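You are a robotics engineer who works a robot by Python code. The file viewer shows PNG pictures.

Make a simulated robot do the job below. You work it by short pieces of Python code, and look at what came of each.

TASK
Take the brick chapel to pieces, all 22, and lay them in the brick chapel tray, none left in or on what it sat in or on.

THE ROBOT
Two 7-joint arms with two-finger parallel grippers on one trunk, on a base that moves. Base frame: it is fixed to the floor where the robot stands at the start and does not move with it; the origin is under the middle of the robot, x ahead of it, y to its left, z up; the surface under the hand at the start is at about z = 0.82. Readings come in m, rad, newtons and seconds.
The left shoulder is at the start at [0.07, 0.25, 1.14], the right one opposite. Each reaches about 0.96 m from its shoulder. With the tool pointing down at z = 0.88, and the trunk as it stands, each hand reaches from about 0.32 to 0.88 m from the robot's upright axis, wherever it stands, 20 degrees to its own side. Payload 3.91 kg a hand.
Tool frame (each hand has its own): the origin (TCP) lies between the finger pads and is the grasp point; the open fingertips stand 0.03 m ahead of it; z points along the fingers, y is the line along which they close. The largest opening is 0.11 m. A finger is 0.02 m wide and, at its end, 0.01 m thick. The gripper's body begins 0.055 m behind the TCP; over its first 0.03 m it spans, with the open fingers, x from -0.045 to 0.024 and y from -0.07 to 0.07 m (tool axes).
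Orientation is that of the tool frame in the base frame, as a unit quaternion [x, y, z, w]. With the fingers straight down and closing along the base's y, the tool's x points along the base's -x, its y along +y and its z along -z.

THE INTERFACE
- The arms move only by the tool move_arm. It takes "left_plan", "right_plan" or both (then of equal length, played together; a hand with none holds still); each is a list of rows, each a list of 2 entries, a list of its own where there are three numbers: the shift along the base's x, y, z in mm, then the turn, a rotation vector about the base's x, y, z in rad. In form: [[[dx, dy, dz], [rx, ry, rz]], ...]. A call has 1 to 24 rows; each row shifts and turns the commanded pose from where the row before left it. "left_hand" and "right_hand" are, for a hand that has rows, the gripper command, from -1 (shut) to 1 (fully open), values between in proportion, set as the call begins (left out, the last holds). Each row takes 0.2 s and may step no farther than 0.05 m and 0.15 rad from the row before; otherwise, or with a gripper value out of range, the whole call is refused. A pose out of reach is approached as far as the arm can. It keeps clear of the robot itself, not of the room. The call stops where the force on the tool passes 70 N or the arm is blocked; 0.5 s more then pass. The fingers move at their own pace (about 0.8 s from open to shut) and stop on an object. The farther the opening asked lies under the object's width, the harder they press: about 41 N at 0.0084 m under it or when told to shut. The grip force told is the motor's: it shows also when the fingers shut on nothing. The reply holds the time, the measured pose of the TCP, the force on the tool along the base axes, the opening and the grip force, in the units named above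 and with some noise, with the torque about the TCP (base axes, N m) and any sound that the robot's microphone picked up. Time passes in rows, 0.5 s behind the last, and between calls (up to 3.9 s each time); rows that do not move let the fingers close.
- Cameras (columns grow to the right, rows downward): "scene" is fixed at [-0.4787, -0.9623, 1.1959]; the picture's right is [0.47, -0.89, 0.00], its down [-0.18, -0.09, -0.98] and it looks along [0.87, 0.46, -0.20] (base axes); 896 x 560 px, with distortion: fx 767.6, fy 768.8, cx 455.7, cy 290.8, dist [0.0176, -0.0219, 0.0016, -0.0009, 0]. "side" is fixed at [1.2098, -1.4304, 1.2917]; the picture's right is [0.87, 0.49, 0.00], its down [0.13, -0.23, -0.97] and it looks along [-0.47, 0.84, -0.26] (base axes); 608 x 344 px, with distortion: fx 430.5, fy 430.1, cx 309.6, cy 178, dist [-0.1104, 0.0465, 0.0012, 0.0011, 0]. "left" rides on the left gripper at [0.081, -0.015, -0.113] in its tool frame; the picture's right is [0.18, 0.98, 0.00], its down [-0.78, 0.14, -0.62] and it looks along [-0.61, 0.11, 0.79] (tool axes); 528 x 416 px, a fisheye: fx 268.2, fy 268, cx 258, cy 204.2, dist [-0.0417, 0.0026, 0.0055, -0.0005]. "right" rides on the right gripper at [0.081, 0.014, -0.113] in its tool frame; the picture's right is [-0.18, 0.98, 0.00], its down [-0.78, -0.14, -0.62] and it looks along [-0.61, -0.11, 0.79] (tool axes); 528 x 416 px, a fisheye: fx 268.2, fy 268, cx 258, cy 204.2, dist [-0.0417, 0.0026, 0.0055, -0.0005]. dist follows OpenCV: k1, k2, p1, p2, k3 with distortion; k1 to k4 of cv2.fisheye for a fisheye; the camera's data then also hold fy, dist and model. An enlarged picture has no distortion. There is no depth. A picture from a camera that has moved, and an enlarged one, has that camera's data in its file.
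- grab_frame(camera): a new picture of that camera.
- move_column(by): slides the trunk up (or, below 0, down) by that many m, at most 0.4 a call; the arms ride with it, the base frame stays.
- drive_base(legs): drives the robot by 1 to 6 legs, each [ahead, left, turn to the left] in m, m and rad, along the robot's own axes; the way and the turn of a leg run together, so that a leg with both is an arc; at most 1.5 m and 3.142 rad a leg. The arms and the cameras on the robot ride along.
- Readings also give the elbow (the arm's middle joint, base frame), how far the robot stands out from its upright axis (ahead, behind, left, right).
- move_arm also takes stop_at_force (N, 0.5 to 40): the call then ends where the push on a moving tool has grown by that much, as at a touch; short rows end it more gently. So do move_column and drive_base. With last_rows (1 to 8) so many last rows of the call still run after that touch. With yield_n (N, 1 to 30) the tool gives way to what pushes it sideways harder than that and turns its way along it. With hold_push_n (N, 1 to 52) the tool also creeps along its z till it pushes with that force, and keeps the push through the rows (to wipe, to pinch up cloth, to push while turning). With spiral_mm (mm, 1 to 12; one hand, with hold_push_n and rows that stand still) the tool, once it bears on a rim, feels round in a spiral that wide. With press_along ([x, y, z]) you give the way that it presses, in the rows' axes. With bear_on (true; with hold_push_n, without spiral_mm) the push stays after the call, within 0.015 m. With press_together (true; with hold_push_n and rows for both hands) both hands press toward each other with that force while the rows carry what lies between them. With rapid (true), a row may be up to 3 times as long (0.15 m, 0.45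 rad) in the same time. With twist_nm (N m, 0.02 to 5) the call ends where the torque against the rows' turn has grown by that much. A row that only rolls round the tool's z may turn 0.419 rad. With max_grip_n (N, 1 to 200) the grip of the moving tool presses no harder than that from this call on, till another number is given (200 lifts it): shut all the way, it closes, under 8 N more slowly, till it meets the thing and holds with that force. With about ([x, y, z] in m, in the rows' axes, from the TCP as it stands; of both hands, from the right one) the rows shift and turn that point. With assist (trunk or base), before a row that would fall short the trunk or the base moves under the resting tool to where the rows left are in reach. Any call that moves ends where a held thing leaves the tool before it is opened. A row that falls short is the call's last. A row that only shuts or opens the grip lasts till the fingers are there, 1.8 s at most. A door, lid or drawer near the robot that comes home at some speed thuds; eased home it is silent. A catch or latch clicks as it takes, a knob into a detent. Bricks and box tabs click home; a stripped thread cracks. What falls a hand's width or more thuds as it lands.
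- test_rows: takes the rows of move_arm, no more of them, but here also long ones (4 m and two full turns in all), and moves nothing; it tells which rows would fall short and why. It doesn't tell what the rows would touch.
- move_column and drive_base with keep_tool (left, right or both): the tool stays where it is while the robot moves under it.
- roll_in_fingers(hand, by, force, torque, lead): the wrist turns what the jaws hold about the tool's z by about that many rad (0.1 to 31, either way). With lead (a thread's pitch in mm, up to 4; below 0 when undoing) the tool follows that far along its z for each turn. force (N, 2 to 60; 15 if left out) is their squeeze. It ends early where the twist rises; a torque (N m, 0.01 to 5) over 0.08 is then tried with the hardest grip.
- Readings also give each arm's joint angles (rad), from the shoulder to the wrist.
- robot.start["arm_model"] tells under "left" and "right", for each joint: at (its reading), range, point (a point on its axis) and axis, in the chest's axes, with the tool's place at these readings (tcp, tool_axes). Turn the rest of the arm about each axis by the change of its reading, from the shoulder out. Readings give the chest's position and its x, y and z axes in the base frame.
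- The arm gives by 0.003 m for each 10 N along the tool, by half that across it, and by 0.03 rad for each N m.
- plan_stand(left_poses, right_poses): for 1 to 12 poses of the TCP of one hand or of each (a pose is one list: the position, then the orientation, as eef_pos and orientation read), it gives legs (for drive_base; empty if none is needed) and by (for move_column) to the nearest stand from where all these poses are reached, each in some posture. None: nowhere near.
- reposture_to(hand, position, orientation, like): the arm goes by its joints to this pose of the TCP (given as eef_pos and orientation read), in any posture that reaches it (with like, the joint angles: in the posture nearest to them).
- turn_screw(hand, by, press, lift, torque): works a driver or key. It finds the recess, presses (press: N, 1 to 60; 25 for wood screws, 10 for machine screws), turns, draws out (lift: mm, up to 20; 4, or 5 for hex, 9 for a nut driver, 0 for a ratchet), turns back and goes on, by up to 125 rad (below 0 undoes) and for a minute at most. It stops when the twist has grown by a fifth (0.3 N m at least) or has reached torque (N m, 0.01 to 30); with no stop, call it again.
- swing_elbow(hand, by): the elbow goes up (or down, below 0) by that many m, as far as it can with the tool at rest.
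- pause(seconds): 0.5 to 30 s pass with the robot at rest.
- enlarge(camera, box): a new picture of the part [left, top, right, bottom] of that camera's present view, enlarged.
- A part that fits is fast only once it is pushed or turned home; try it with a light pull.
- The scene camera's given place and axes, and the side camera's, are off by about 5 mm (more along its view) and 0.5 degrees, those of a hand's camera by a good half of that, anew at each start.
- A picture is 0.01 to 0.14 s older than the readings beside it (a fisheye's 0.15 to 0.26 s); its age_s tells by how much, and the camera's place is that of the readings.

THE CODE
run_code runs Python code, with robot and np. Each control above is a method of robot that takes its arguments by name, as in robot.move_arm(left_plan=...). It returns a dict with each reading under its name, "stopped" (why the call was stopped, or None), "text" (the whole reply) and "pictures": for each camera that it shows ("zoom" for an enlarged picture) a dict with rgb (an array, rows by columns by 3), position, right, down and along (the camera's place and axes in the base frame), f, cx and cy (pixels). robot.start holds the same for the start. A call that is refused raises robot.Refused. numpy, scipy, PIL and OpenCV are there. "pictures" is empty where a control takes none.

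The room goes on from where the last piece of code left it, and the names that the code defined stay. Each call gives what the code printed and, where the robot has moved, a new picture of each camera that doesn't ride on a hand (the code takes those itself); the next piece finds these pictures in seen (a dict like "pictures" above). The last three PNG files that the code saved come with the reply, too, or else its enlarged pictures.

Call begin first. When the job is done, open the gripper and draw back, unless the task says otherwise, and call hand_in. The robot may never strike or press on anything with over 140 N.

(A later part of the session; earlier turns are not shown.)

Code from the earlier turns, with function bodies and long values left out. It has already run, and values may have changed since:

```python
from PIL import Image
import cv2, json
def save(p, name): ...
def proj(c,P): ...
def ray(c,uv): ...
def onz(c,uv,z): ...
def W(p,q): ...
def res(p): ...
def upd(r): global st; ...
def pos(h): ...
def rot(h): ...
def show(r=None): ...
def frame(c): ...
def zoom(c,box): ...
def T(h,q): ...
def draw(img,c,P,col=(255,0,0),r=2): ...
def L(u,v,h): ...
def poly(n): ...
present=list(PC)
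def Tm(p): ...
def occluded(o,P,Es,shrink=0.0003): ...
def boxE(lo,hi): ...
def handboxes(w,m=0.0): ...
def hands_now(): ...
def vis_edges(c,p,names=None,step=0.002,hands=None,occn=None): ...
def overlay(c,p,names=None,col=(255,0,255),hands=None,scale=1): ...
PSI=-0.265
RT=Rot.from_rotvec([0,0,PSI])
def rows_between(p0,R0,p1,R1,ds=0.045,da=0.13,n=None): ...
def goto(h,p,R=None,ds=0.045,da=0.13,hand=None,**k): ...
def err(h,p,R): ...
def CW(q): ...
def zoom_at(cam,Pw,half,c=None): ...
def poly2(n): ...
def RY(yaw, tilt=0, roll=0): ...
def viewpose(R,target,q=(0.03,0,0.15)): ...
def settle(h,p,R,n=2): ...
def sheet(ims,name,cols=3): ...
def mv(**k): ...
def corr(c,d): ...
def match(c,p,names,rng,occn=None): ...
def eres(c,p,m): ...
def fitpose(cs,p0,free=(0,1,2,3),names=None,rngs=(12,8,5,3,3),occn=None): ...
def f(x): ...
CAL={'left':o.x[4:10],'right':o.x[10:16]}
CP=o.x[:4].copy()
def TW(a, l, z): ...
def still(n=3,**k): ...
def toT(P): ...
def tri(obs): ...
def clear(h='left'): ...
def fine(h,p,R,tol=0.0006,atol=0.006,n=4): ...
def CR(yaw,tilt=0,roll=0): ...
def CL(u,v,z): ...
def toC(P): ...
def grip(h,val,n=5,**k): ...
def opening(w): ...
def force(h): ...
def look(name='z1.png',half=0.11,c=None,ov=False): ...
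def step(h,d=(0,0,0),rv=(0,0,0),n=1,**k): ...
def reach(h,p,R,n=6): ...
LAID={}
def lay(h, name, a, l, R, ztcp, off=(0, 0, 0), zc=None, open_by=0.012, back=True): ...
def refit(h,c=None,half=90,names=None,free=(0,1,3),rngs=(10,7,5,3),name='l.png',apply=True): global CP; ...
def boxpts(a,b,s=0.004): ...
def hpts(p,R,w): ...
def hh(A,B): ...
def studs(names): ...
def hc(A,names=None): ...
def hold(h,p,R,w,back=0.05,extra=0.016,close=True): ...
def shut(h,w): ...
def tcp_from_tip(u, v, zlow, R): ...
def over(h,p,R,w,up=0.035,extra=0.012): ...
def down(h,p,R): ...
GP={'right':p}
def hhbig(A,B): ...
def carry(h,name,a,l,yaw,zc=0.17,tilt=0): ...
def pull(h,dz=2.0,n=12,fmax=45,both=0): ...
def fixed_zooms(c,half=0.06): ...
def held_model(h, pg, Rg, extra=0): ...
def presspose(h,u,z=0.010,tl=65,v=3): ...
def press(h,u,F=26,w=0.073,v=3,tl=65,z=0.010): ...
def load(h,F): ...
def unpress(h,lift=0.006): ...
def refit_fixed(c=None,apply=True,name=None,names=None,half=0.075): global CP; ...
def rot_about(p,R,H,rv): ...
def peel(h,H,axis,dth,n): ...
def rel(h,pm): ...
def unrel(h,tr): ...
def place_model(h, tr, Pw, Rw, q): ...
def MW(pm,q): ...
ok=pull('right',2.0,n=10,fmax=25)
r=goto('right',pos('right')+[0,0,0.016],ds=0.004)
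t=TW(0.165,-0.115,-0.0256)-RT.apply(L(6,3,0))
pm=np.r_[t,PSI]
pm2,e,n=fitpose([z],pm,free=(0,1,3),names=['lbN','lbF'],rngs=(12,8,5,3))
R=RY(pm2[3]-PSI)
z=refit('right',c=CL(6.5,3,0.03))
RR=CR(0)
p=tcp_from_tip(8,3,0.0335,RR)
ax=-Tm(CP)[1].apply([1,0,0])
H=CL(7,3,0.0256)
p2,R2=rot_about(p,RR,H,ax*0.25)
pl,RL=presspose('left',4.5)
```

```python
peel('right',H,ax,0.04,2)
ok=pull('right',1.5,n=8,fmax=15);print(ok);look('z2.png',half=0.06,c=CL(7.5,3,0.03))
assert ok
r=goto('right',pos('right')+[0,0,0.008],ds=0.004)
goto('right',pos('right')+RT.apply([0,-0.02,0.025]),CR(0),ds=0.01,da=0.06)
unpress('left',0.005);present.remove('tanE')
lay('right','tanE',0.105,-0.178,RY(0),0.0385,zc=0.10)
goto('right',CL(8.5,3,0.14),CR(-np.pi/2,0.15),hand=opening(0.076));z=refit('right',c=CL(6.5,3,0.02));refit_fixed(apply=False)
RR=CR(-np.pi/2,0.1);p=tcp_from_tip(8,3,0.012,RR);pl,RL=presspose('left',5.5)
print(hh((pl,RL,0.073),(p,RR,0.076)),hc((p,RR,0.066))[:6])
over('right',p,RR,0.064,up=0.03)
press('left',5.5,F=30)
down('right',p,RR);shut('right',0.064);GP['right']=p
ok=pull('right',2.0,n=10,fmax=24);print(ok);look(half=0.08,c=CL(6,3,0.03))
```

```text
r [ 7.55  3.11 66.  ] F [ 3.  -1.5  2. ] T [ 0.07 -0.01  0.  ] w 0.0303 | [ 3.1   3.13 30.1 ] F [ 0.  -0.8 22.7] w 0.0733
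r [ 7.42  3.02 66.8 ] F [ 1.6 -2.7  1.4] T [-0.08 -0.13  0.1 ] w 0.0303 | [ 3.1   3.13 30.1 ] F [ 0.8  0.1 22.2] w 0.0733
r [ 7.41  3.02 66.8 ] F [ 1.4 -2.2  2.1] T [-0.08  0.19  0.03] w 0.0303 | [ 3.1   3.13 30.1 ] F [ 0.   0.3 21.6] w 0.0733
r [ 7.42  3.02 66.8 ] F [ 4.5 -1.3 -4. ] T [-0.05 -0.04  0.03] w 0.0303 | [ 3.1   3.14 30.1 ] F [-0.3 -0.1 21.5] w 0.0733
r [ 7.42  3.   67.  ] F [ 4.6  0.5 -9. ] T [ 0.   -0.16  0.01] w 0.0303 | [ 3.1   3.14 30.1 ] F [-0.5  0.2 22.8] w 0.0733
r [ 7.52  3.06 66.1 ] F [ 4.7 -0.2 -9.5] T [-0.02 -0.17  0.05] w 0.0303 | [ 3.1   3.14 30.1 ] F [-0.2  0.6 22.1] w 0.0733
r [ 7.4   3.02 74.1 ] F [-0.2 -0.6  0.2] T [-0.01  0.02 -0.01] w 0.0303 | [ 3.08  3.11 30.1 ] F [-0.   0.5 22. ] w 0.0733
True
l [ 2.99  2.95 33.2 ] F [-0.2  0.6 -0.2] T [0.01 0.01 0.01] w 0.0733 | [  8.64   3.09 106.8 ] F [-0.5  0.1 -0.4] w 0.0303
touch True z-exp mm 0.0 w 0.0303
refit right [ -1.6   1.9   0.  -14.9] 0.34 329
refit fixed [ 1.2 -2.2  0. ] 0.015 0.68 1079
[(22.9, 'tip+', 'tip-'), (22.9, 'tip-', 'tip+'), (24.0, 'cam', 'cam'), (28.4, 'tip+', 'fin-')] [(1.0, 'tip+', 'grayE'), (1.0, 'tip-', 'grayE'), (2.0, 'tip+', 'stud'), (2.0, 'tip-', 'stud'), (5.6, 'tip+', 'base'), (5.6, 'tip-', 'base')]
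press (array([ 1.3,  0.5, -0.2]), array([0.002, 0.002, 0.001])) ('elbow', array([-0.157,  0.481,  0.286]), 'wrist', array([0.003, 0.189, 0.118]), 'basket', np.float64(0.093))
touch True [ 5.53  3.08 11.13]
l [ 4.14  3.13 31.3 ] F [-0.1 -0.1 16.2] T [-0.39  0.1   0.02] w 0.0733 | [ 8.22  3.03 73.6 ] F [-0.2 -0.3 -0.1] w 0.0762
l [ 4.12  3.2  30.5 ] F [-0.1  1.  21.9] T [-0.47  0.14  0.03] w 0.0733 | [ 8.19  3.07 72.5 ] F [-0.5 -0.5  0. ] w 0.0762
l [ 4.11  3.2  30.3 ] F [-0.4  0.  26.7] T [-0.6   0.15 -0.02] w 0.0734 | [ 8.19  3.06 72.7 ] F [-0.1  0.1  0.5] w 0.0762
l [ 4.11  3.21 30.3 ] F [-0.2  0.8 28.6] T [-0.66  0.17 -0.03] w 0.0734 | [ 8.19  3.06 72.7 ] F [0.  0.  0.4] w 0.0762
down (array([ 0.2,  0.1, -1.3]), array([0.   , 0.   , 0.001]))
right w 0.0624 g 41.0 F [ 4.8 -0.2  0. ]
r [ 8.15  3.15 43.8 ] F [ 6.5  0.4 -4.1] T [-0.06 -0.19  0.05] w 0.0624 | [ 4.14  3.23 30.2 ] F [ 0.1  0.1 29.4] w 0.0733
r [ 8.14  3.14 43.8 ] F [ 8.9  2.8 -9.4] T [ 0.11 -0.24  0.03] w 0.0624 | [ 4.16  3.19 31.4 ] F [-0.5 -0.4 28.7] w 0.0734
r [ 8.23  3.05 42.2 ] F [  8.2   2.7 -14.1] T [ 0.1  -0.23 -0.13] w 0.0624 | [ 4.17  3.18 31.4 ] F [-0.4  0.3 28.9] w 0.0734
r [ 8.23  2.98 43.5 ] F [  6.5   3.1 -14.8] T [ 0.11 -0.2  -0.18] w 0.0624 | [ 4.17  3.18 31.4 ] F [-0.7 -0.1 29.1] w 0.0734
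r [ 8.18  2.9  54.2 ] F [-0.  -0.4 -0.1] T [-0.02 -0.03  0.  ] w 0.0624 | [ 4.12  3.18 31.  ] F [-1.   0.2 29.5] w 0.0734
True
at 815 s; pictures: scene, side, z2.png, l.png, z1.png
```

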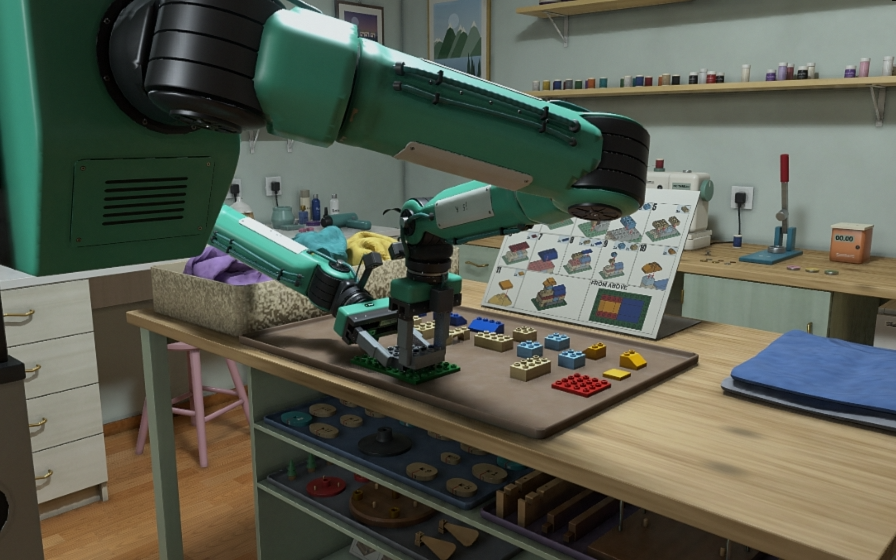

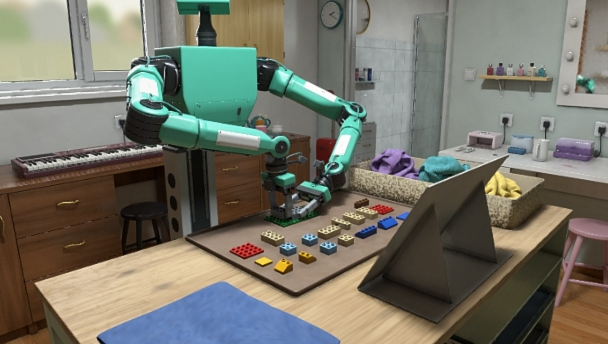

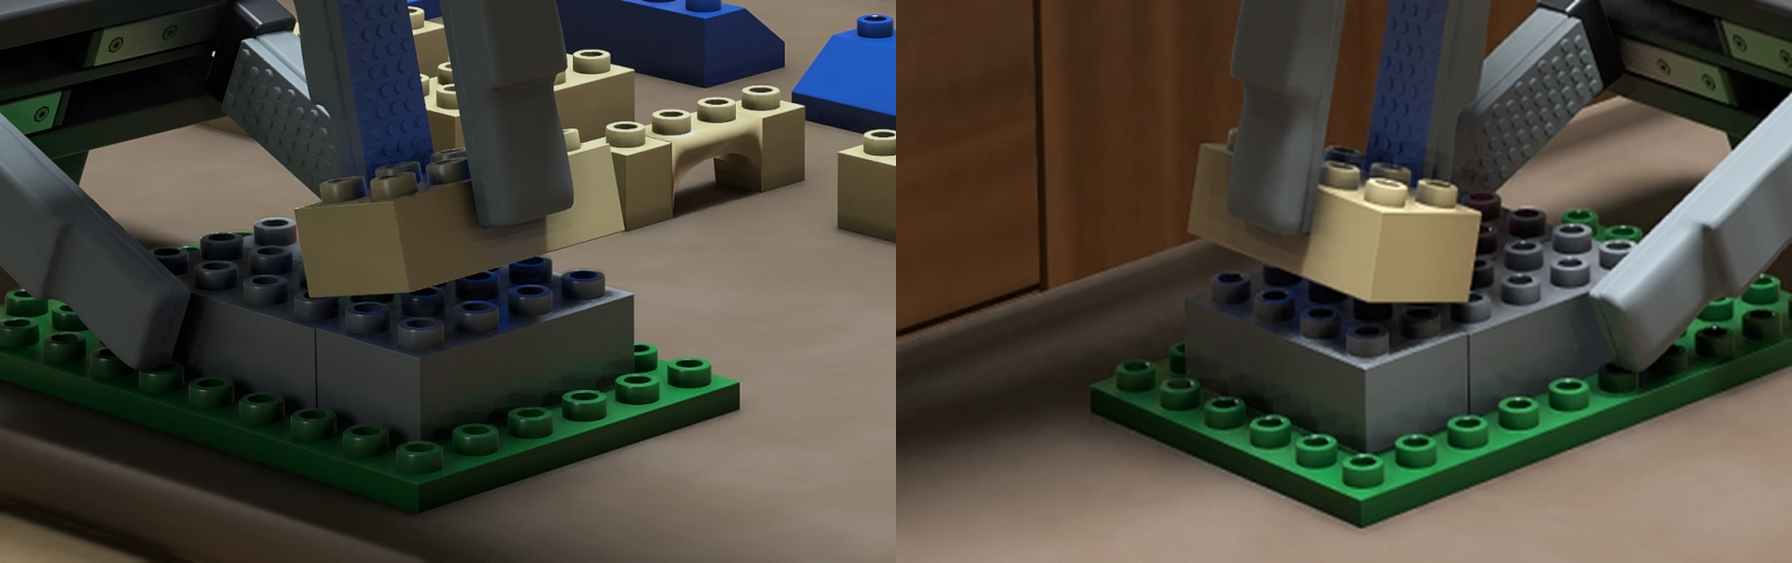

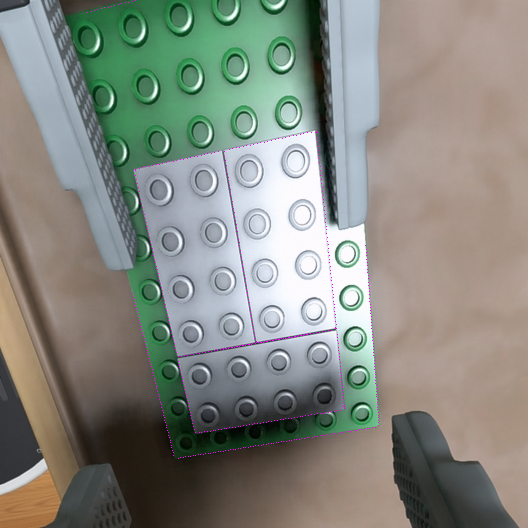

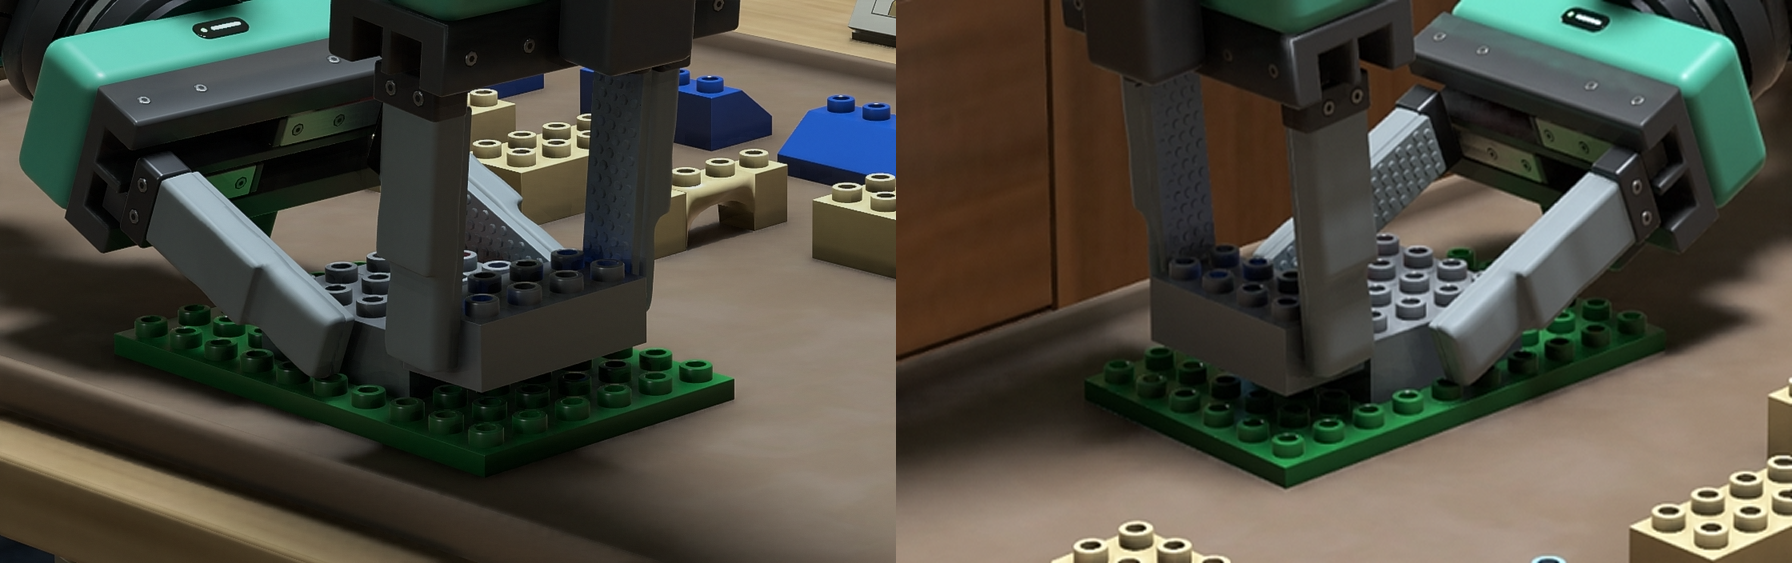

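```python
step('right',RT.apply([0,-3,8]),n=2)
unpress('left',0.006)
carry('right','grayE',0.005,-0.275,-np.pi/2,tilt=0.1,zc=0.11)
goto('left',pos('left')+RT.apply([0,0.032,0.004]),ds=0.008)
goto('right',CL(9,3,0.14),CR(0),hand=opening(0.076))
goto('right',CL(7,3,0.14),CR(0));z=refit('right',c=CL(6,3,0.02));refit_fixed(apply=False)
RR=CR(0);p=tcp_from_tip(5,4.0,0.0125,RR);pl,RL=presspose('left',3.5)
print(hh((pl,RL,0.073),(p,RR,0.076)),hhbig((pl,RL,0.073),(p,RR,0.076)),hhbig((pl,RL,0.073),(p+[0,0,0.03],RR,0.076)),hc((p,RR,0.066))[:6])
goto('right',CL(6.5,4,0.09),RR)
over('right',p,RR,0.064,up=0.025)
press('left',3.5,F=30)
down('right',p,RR);shut('right',0.064);GP['right']=p
ok=pull('right',2.0,n=10,fmax=24);print(ok);look(half=0.08,c=CL(5,3,0.03))
```

```text
r [ 8.27  2.92 60.8 ] F [ 0.3 -0.4  0. ] T [ 0.01  0.01 -0.01] w 0.0624 | [ 4.12  3.19 31.  ] F [-0.6  0.6 28.5] w 0.0736
l [ 4.07  3.08 34.1 ] F [ 0.3  0.1 -0.4] T [ 0.01 -0.03  0.02] w 0.0736 | [ 8.34  2.94 60.7 ] F [0.1 0.8 0.2] w 0.0624
touch True z-exp mm 0.7 w 0.0624
refit right [-0.5 -1.4  0.  -4.5] 0.38 410
refit fixed [-0.2 -1.4  0. ] 0.004 0.57 1013
[(9.5, 'fin-', 'fin+'), (9.7, 'tip-', 'fin+'), (10.5, 'fin-', 'tip+'), (10.5, 'tip-', 'tip+')] [(26.6, 'body', 'body'), (31.9, 'cam', 'body'), (32.7, 'body', 'fin+')] [(27.8, 'cam', 'body'), (32.7, 'body', 'fin+'), (38.9, 'body', 'tip+')] [(1.0, 'tip+', 'grayF'), (1.0, 'tip-', 'grayF'), (2.5, 'tip+', 'stud'), (2.5, 'tip-', 'stud'), (6.0, 'tip+', 'grayN'), (6.0, 'tip-', 'grayN')]
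press (array([-1.2, -2. ,  0.6]), array([-0.   ,  0.001,  0.005])) ('elbow', array([-0.172,  0.5  ,  0.286]), 'wrist', array([0.002, 0.216, 0.119]), 'basket', np.float64(0.08))
touch True [ 3.59  3.03 10.52]
l [ 2.18  2.93 32.  ] F [ 0.2  0.1 13.8] T [-0.32  0.1   0.  ] w 0.0736 | [ 4.96  4.   66.9 ] F [ 0.7 -0.7  0. ] w 0.0755
l [ 2.21  3.01 32.1 ] F [ 0.1  0.5 24.6] T [-0.6   0.22 -0.04] w 0.0734 | [ 5.07  4.05 67.9 ] F [-0.1 -0.1  1.1] w 0.0755
l [ 2.17  3.   31.1 ] F [-0.1  0.1 26.8] T [-0.63  0.16  0.  ] w 0.0732 | [ 5.08  4.05 68.1 ] F [0.2 0.4 0.7] w 0.0755
l [ 2.22  3.13 30.6 ] F [-0.1  0.4 29.5] T [-0.75  0.25 -0.03] w 0.0733 | [ 5.07  4.05 68.2 ] F [0.6 0.3 0.4] w 0.0755
down (array([ 0.7, -0.5,  1. ]), array([-0.002, -0.002, -0.003]))
right w 0.0623 g 41.0 F [-0.9 -2.4  1.1]
r [ 5.1   3.97 42.3 ] F [-0.5 -4.4 -2.8] T [ 0.09 -0.02  0.01] w 0.0623 | [ 2.24  3.15 30.6 ] F [-0.9  0.7 31.8] w 0.0736
r [ 5.09  3.97 42.3 ] F [-0.8 -2.1 -8.4] T [ 0.04 -0.03 -0.03] w 0.0623 | [ 2.24  3.15 30.6 ] F [ 0.   0.6 32. ] w 0.0736
r [ 5.09  3.97 42.4 ] F [  0.9  -2.6 -13.3] T [0.04 0.02 0.06] w 0.0623 | [ 2.24  3.16 30.6 ] F [-0.7 -0.4 30.5] w 0.0736
>> ['heard: pop']
r [ 5.03  4.03 51.3 ] F [-0.  -0.4 -2.2] T [ 0.03  0.01 -0.02] w 0.0623 | [ 2.22  3.13 30.6 ] F [-0.2 -0.6 31.3] w 0.0736
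r [ 4.99  4.09 50.6 ] F [ 0.3  0.1 -0.2] T [-0.01 -0.    0.04] w 0.0623 | [ 2.22  3.13 30.6 ] F [-0.4  0.5 31.4] w 0.0736
True
at 859 s; pictures: scene, side, l.png, z1.png
```

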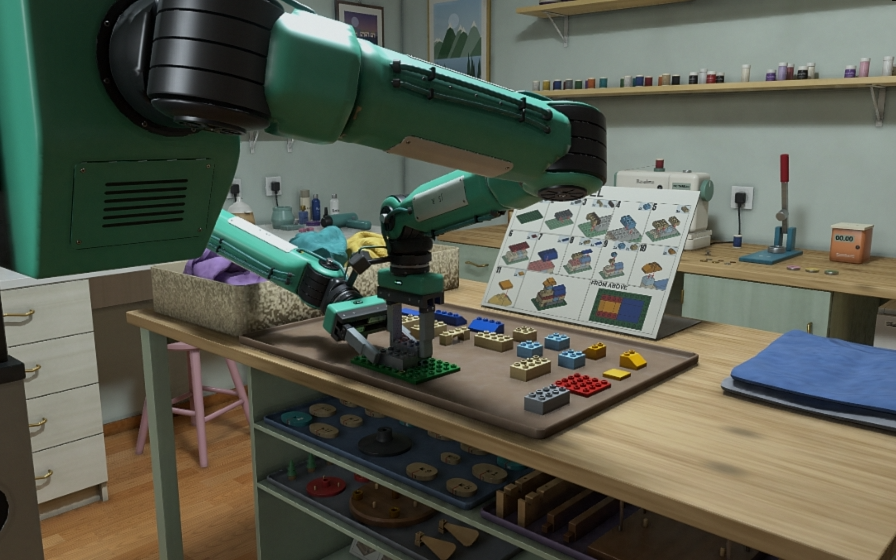

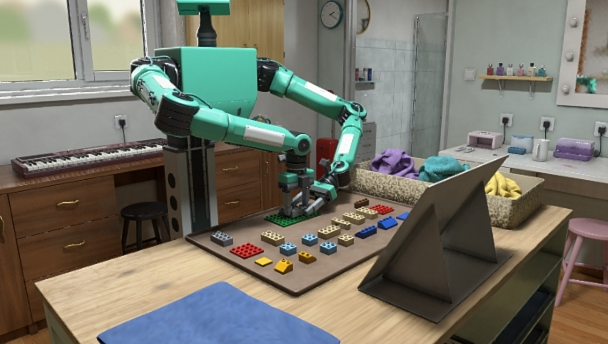

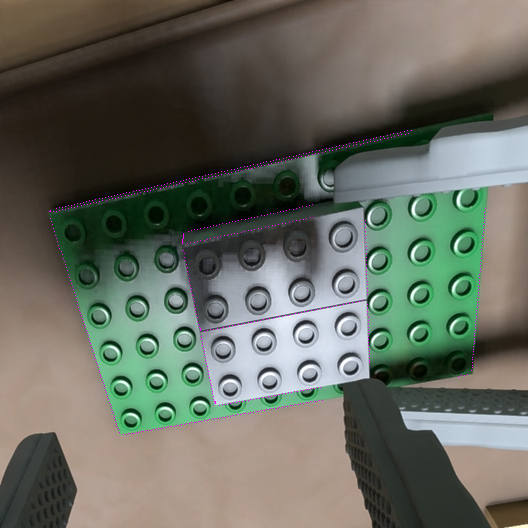

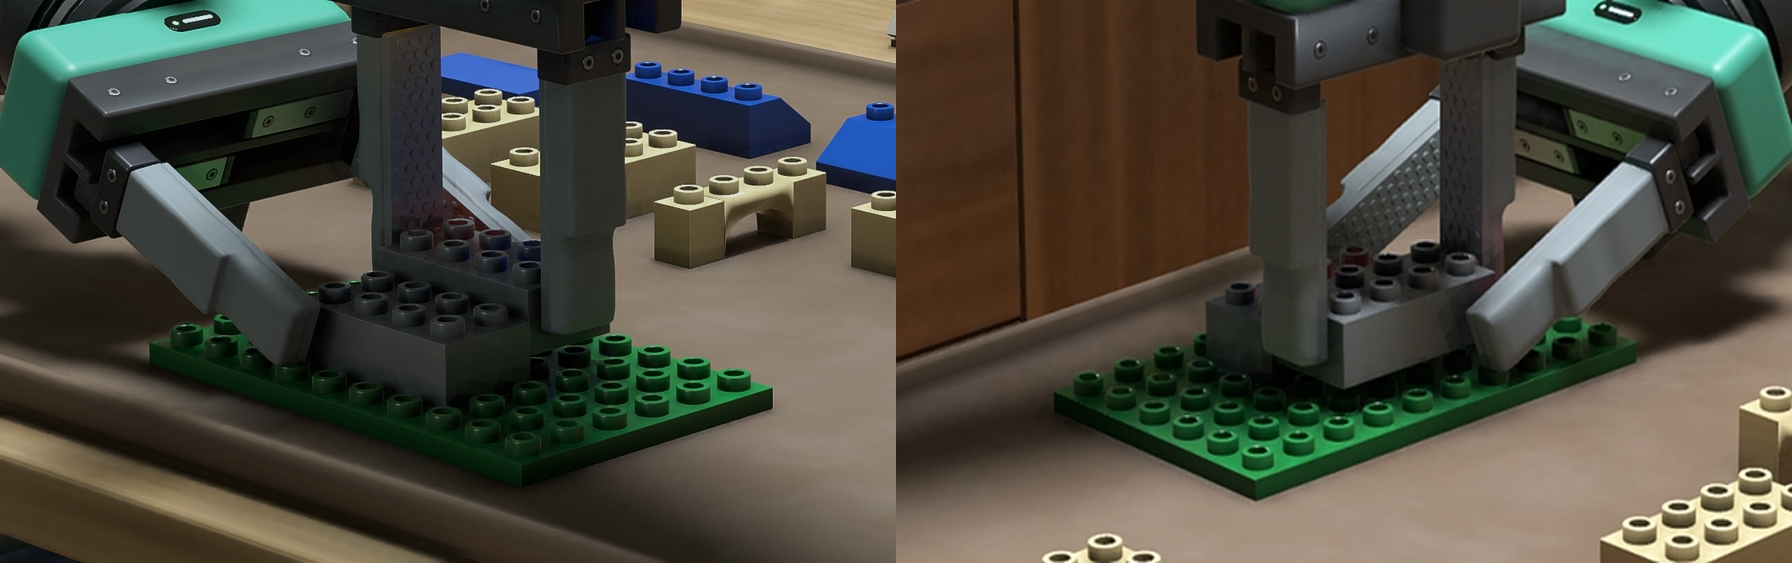

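```python
r=goto('right',pos('right')+[0,0,0.018],ds=0.005);goto('right',pos('right')+RT.apply([0,-0.03,0.005]),ds=0.012)
unpress('left',0.006)
carry('right','grayF',0.11,-0.075,0,zc=0.11)
goto('right',CL(8,3,0.14),CR(0),hand=opening(0.076))
goto('right',CL(7,3,0.14),CR(0));z=refit('right',c=CL(6,3,0.02));refit_fixed(apply=False)
RR=CR(0);p=tcp_from_tip(5,2.05,0.0125,RR)
goto('right',CL(6.5,2,0.09),RR)
over('right',p,RR,0.064,up=0.025)
press('left',3.5,F=30)
down('right',p,RR);shut('right',0.064);GP['right']=p
ok=pull('right',2.0,n=10,fmax=24);print(ok);look(half=0.08,c=CL(5,3,0.03))
```

```text
l [ 2.18  2.99 34.1 ] F [-0.2  0.   0.3] T [-0.02 -0.03 -0.01] w 0.0732 | [ 6.98  4.22 75.1 ] F [ 0.9 -0.1 -0.1] w 0.0623
touch True z-exp mm 0.4 w 0.0623
refit right [ 1.7  2.7  0.  -1.2] 0.35 325
refit fixed [-1.  -4.4  0. ] 0.005 0.57 911
press (array([ 0.5, -0.4,  0.1]), array([-0.002,  0.001, -0.002])) ('elbow', array([-0.175,  0.507,  0.283]), 'wrist', array([0.006, 0.221, 0.118]), 'basket', np.float64(0.076))
touch True [ 3.52  3.03 10.48]
l [ 2.03  3.13 31.6 ] F [-0.8  2.  11.5] T [-0.25 -0.25 -0.11] w 0.0734 | [ 5.    2.05 67.  ] F [-0.4 -0.4  0.4] w 0.0765
l [ 2.02  3.12 31.3 ] F [ 0.6  2.2 22.2] T [-0.43 -0.16 -0.07] w 0.0732 | [ 4.97  1.96 69.  ] F [-0.4 -0.   0.6] w 0.0765
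l [ 2.02  3.13 31.2 ] F [ 0.1  2.7 26.6] T [-0.57 -0.09 -0.17] w 0.0734 | [ 4.97  1.96 69.2 ] F [-0.4 -0.5  1. ] w 0.0765
l [ 2.02  3.14 31.2 ] F [-1.   4.9 29.2] T [-0.59 -0.04 -0.22] w 0.0735 | [ 4.95  1.95 69.4 ] F [ 0.7 -0.3  0.8] w 0.0765
down (array([0.9, 0. , 1.6]), array([ 0.001, -0.008,  0.   ]))
right w 0.0626 g 41.1 F [ -1.2 -10.    0.5]
r [ 5.31  2.02 41.9 ] F [ -1.6 -11.7  -2.3] T [-0.28  0.03 -0.05] w 0.0626 | [ 2.04  3.14 31.2 ] F [-0.5  7.9 29.4] w 0.0735
r [ 5.31  2.03 41.9 ] F [ -1.1 -10.4  -8.6] T [-0.2  -0.02 -0.01] w 0.0626 | [ 2.04  3.14 31.2 ] F [-0.8  6.  29. ] w 0.0735
r [ 5.31  2.03 41.9 ] F [ -0.1  -9.4 -13.4] T [-0.18 -0.06 -0.02] w 0.0626 | [ 2.04  3.14 31.2 ] F [-1.9  6.9 29.5] w 0.0735
r [ 5.31  2.03 41.9 ] F [ -0.1  -8.9 -16.3] T [-0.23 -0.04 -0.03] w 0.0626 | [ 2.04  3.15 31.2 ] F [-2.1  7.8 29.7] w 0.0735
r [ 5.31  2.03 41.9 ] F [  0.6  -8.7 -18.2] T [-0.2  -0.02 -0.01] w 0.0626 | [ 2.04  3.15 31.2 ] F [-2.9  7.6 29.7] w 0.0735
>> ['heard: pop']
r [ 4.9   2.04 54.4 ] F [-0.4 -0.4 -0.3] T [-0.02 -0.04  0.  ] w 0.0626 | [ 2.03  3.14 31.2 ] F [-0.7  4.6 30.5] w 0.0734
True
at 901 s; pictures: scene, side, l.png, z1.png
```

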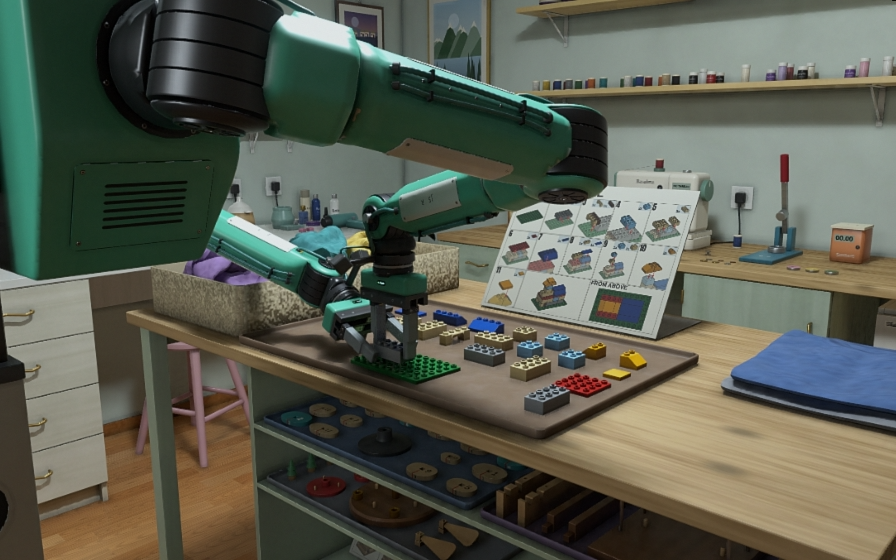

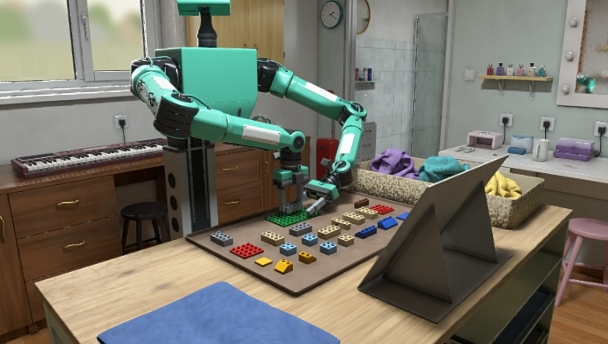

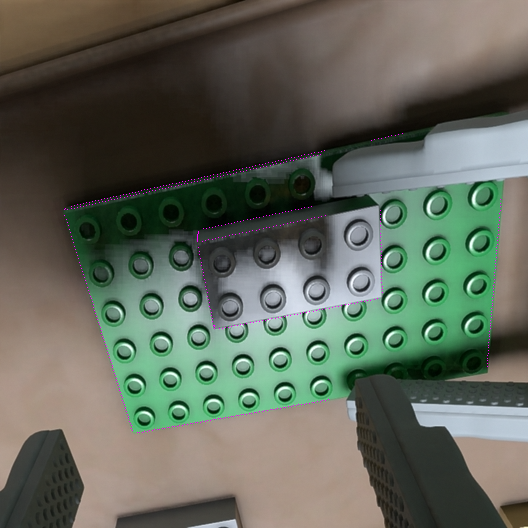

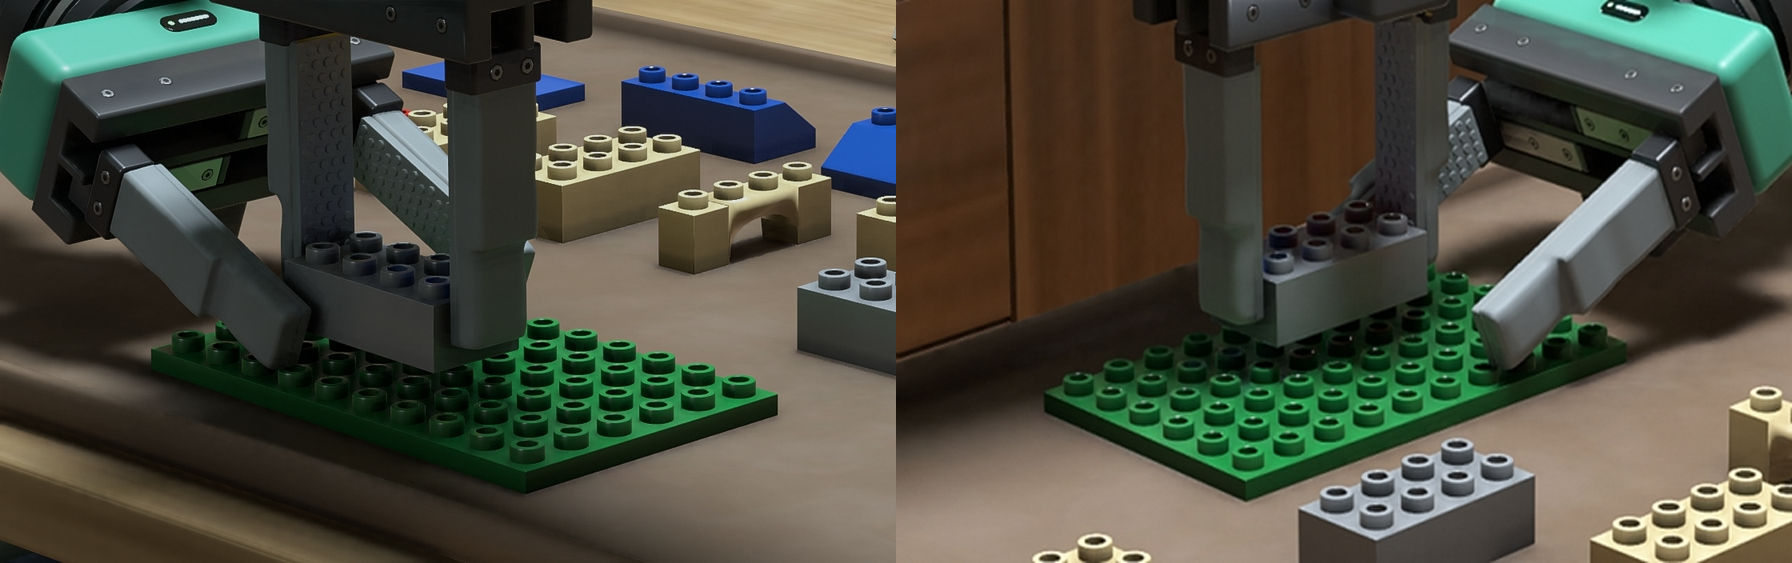

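```python
r=goto('right',pos('right')+[0,0,0.012],ds=0.005);goto('right',pos('right')+RT.apply([0,-0.04,0.005]),ds=0.012)
unpress('left',0.010)
carry('right','grayN',0.0,-0.18,0,zc=0.10)
goto('left',pos('left')+[0,0,0.08],ds=0.02)
goto('left',TW(0.10,0.14,0.20),RY(0),hand=1)
goto('right',TW(0.10,-0.15,0.20),RY(0),hand=1)
upd(robot.pause(seconds=1));show();print(clear())
a=zoom_at('left',TW(0.12,0.13,0.0),150);b=zoom_at('right',TW(0.12,-0.15,0.0),150)
sheet([b['rgb'],a['rgb']],'z1.png',2)
save(zoom('scene',[300,285,680,430]),'z2.png');save(zoom('side',[190,180,430,300]),'z3.png')
print(len(LAID),present)
```

```text
l [ 2.11  3.06 37.1 ] F [-0.2  0.4  0.1] T [ 0.02 -0.01 -0.02] w 0.0732 | [ 7.56  2.2  70.6 ] F [0.2 0.4 0.4] w 0.0626
touch True z-exp mm 1.2 w 0.0626
left p [ 0.6648 -0.2229  1.0209] F [0.0, 0.1, 0.2] T [0.02, 0.01, 0.0] w 0.1097 g 0.1
right p [ 0.5855 -0.5045  1.0239] F [-0.7, -0.5, -0.6] T [-0.01, 0.01, 0.0] w 0.1101 g 0.2
('elbow', array([-0.098,  0.431,  0.513]), 'wrist', array([0.102, 0.142, 0.386]), 'basket', np.float64(0.34))
Traceback (most recent call last):
  File "code62", line 9, in <module>
    a=zoom_at('left',TW(0.12,0.13,0.0),150);b=zoom_at('right',TW(0.12,-0.15,0.0),150)
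  File "code8", line 107, in zoom_at
    q=proj(c,Pw)[0];z=zoom(cam,[q[0]-half,q[1]-half,q[0]+half,q[1]+half]);z['hands']=hands_now();z['cam']=cam;return z
                      ~~~~^^^^^^^^^^^^^^^^^^^^^^^^^^^^^^^^^^^^^^^^^^^^^^^
  File "code5", line 19, in zoom
    r=robot.enlarge(camera=c,box=[int(b) for b in box]);return r['pictures']['zoom']
Refused: -40 is not a number from 0 to 416
at 923 s; pictures: scene, side
```

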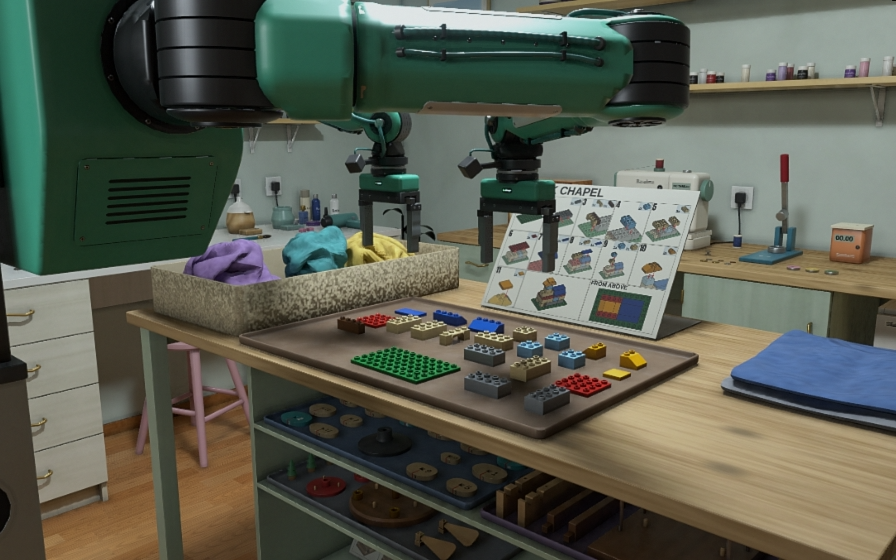

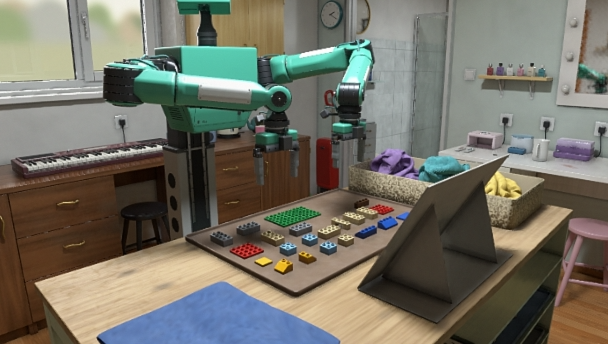

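```python
a=frame('left');b=frame('right')
sheet([cv2.resize(x['rgb'][:260],None,fx=1.8,fy=1.8,interpolation=cv2.INTER_CUBIC) for x in(b,a)],'z1.png',2)
save(zoom('scene',[320,295,660,425]),'z2.png')
s0=robot.start['pictures']['scene']['rgb'];s1=frame('scene')['rgb']
d0=robot.start['pictures']['side']['rgb'];d1=frame('side')['rgb']
sheet([cv2.addWeighted(s0,.5,s1,.5,0),cv2.resize(cv2.addWeighted(d0,.5,d1,.5,0),(896,507))],'z3.png',2)
print(len(LAID),present)
```

```text
21 ['base']
at 923 s; pictures: z1.png, z2.png, z3.png
```

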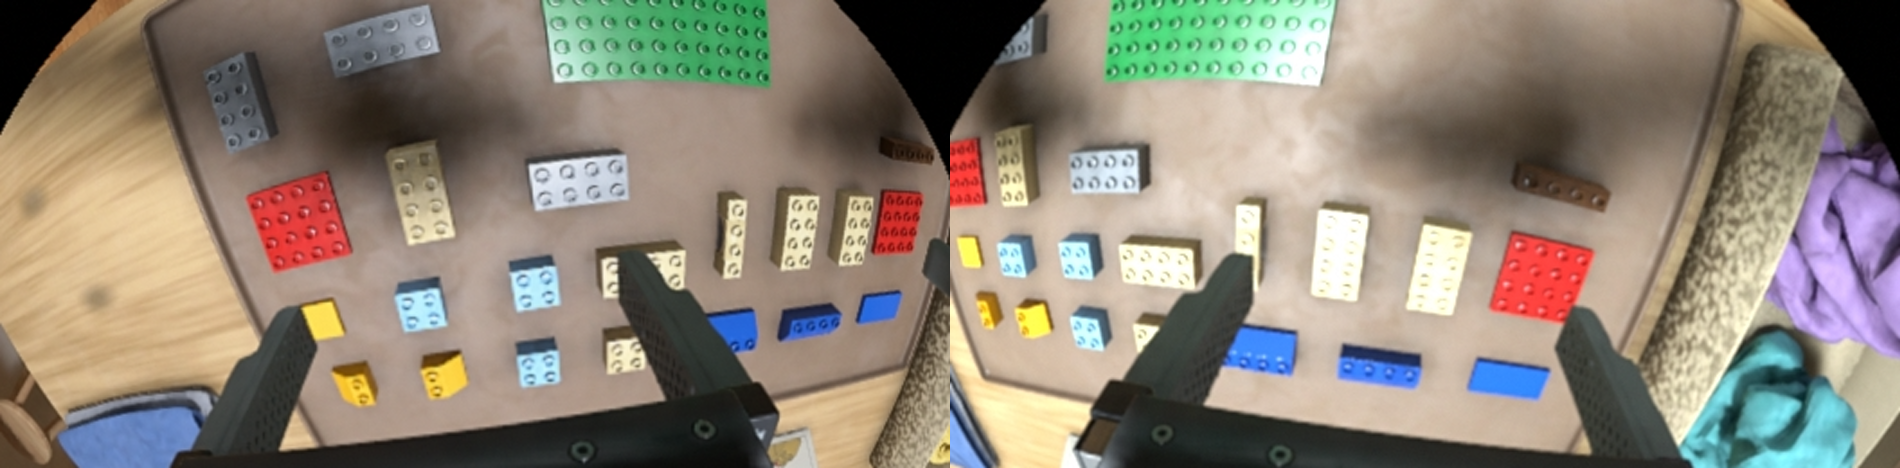

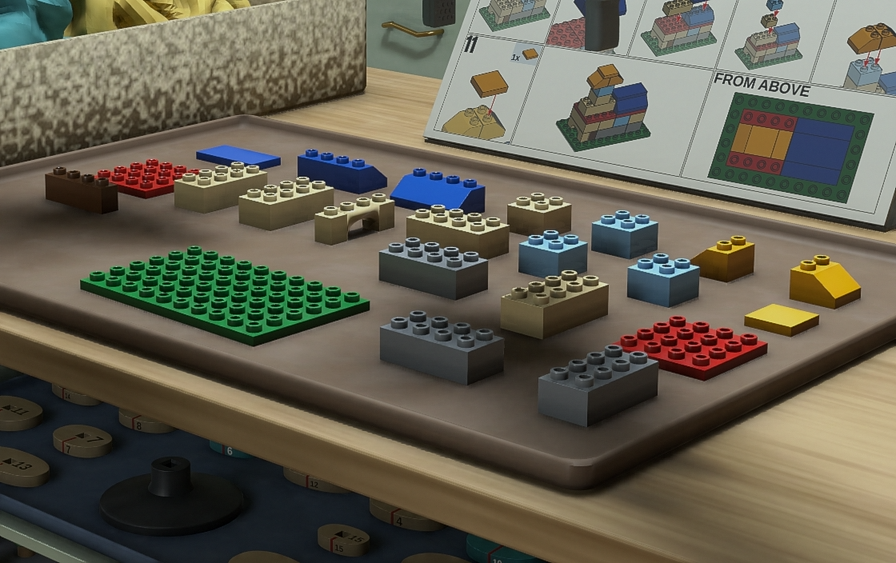

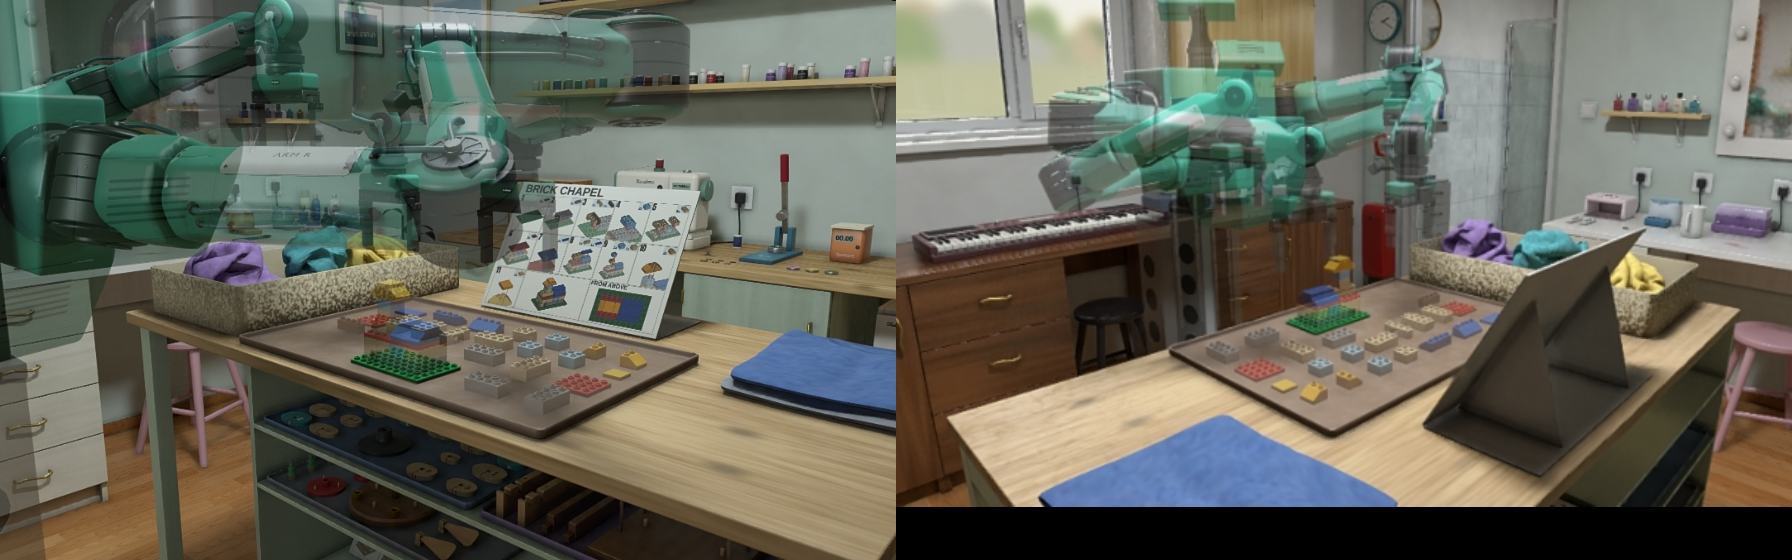

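```python
for h,l in(('left',0.22),('right',-0.24)):
    p=TW(-0.06,l,0.30)
    if reach(h,p,RY(0)): goto(h,p,RY(0),ds=0.03,hand=1)
upd(robot.pause(seconds=2));show()
save(zoom('scene',[320,295,660,425]),'z2.png')
```

```text
left p [ 0.5302 -0.1076  1.1266] F [0.5, 0.4, 0.4] T [-0.01, 0.03, 0.01] w 0.1097 g 0.1
right p [ 0.4102 -0.5477  1.1263] F [-0.2, -0.3, -0.5] T [-0.01, -0.02, -0.01] w 0.1101 g 0.0
at 929 s; pictures: scene, side, z2.png
```

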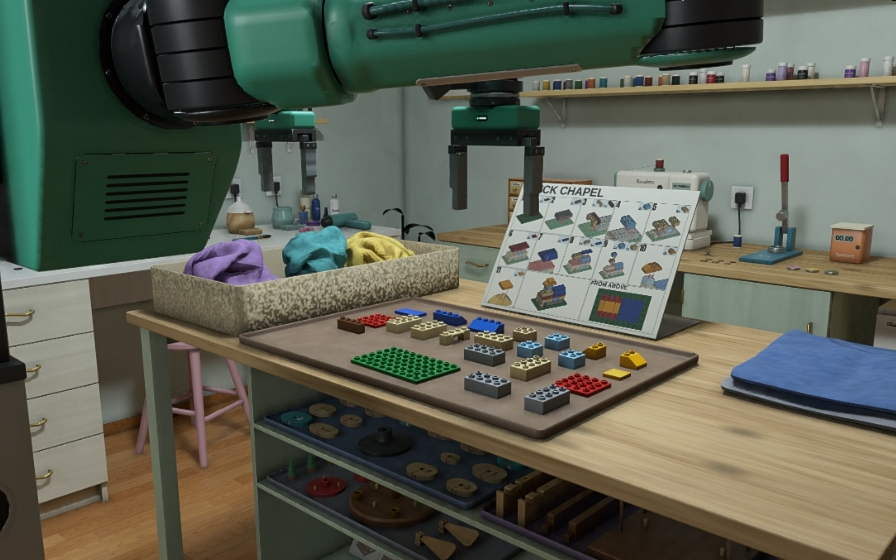

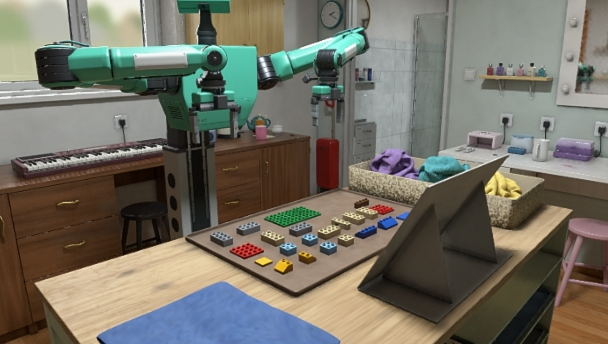

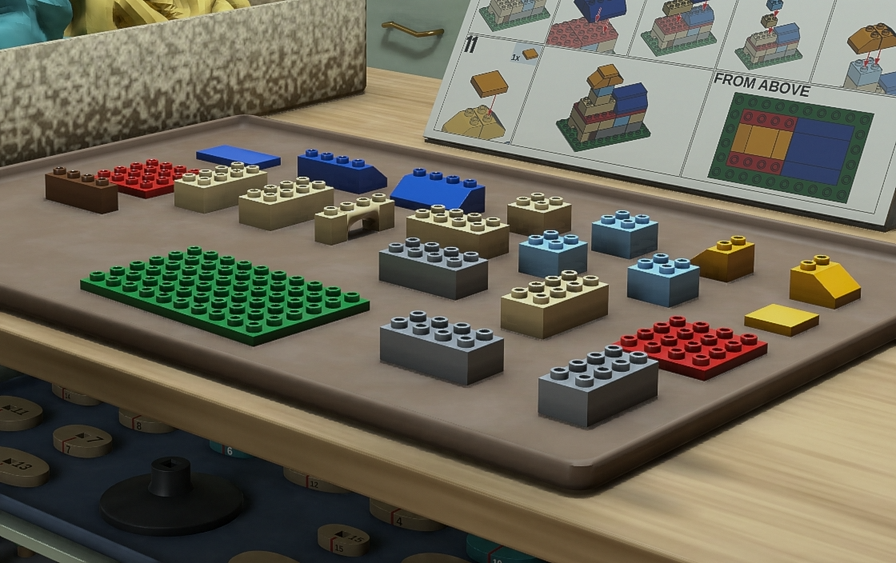

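Request:
hand_in()

```text
Handed in.
```

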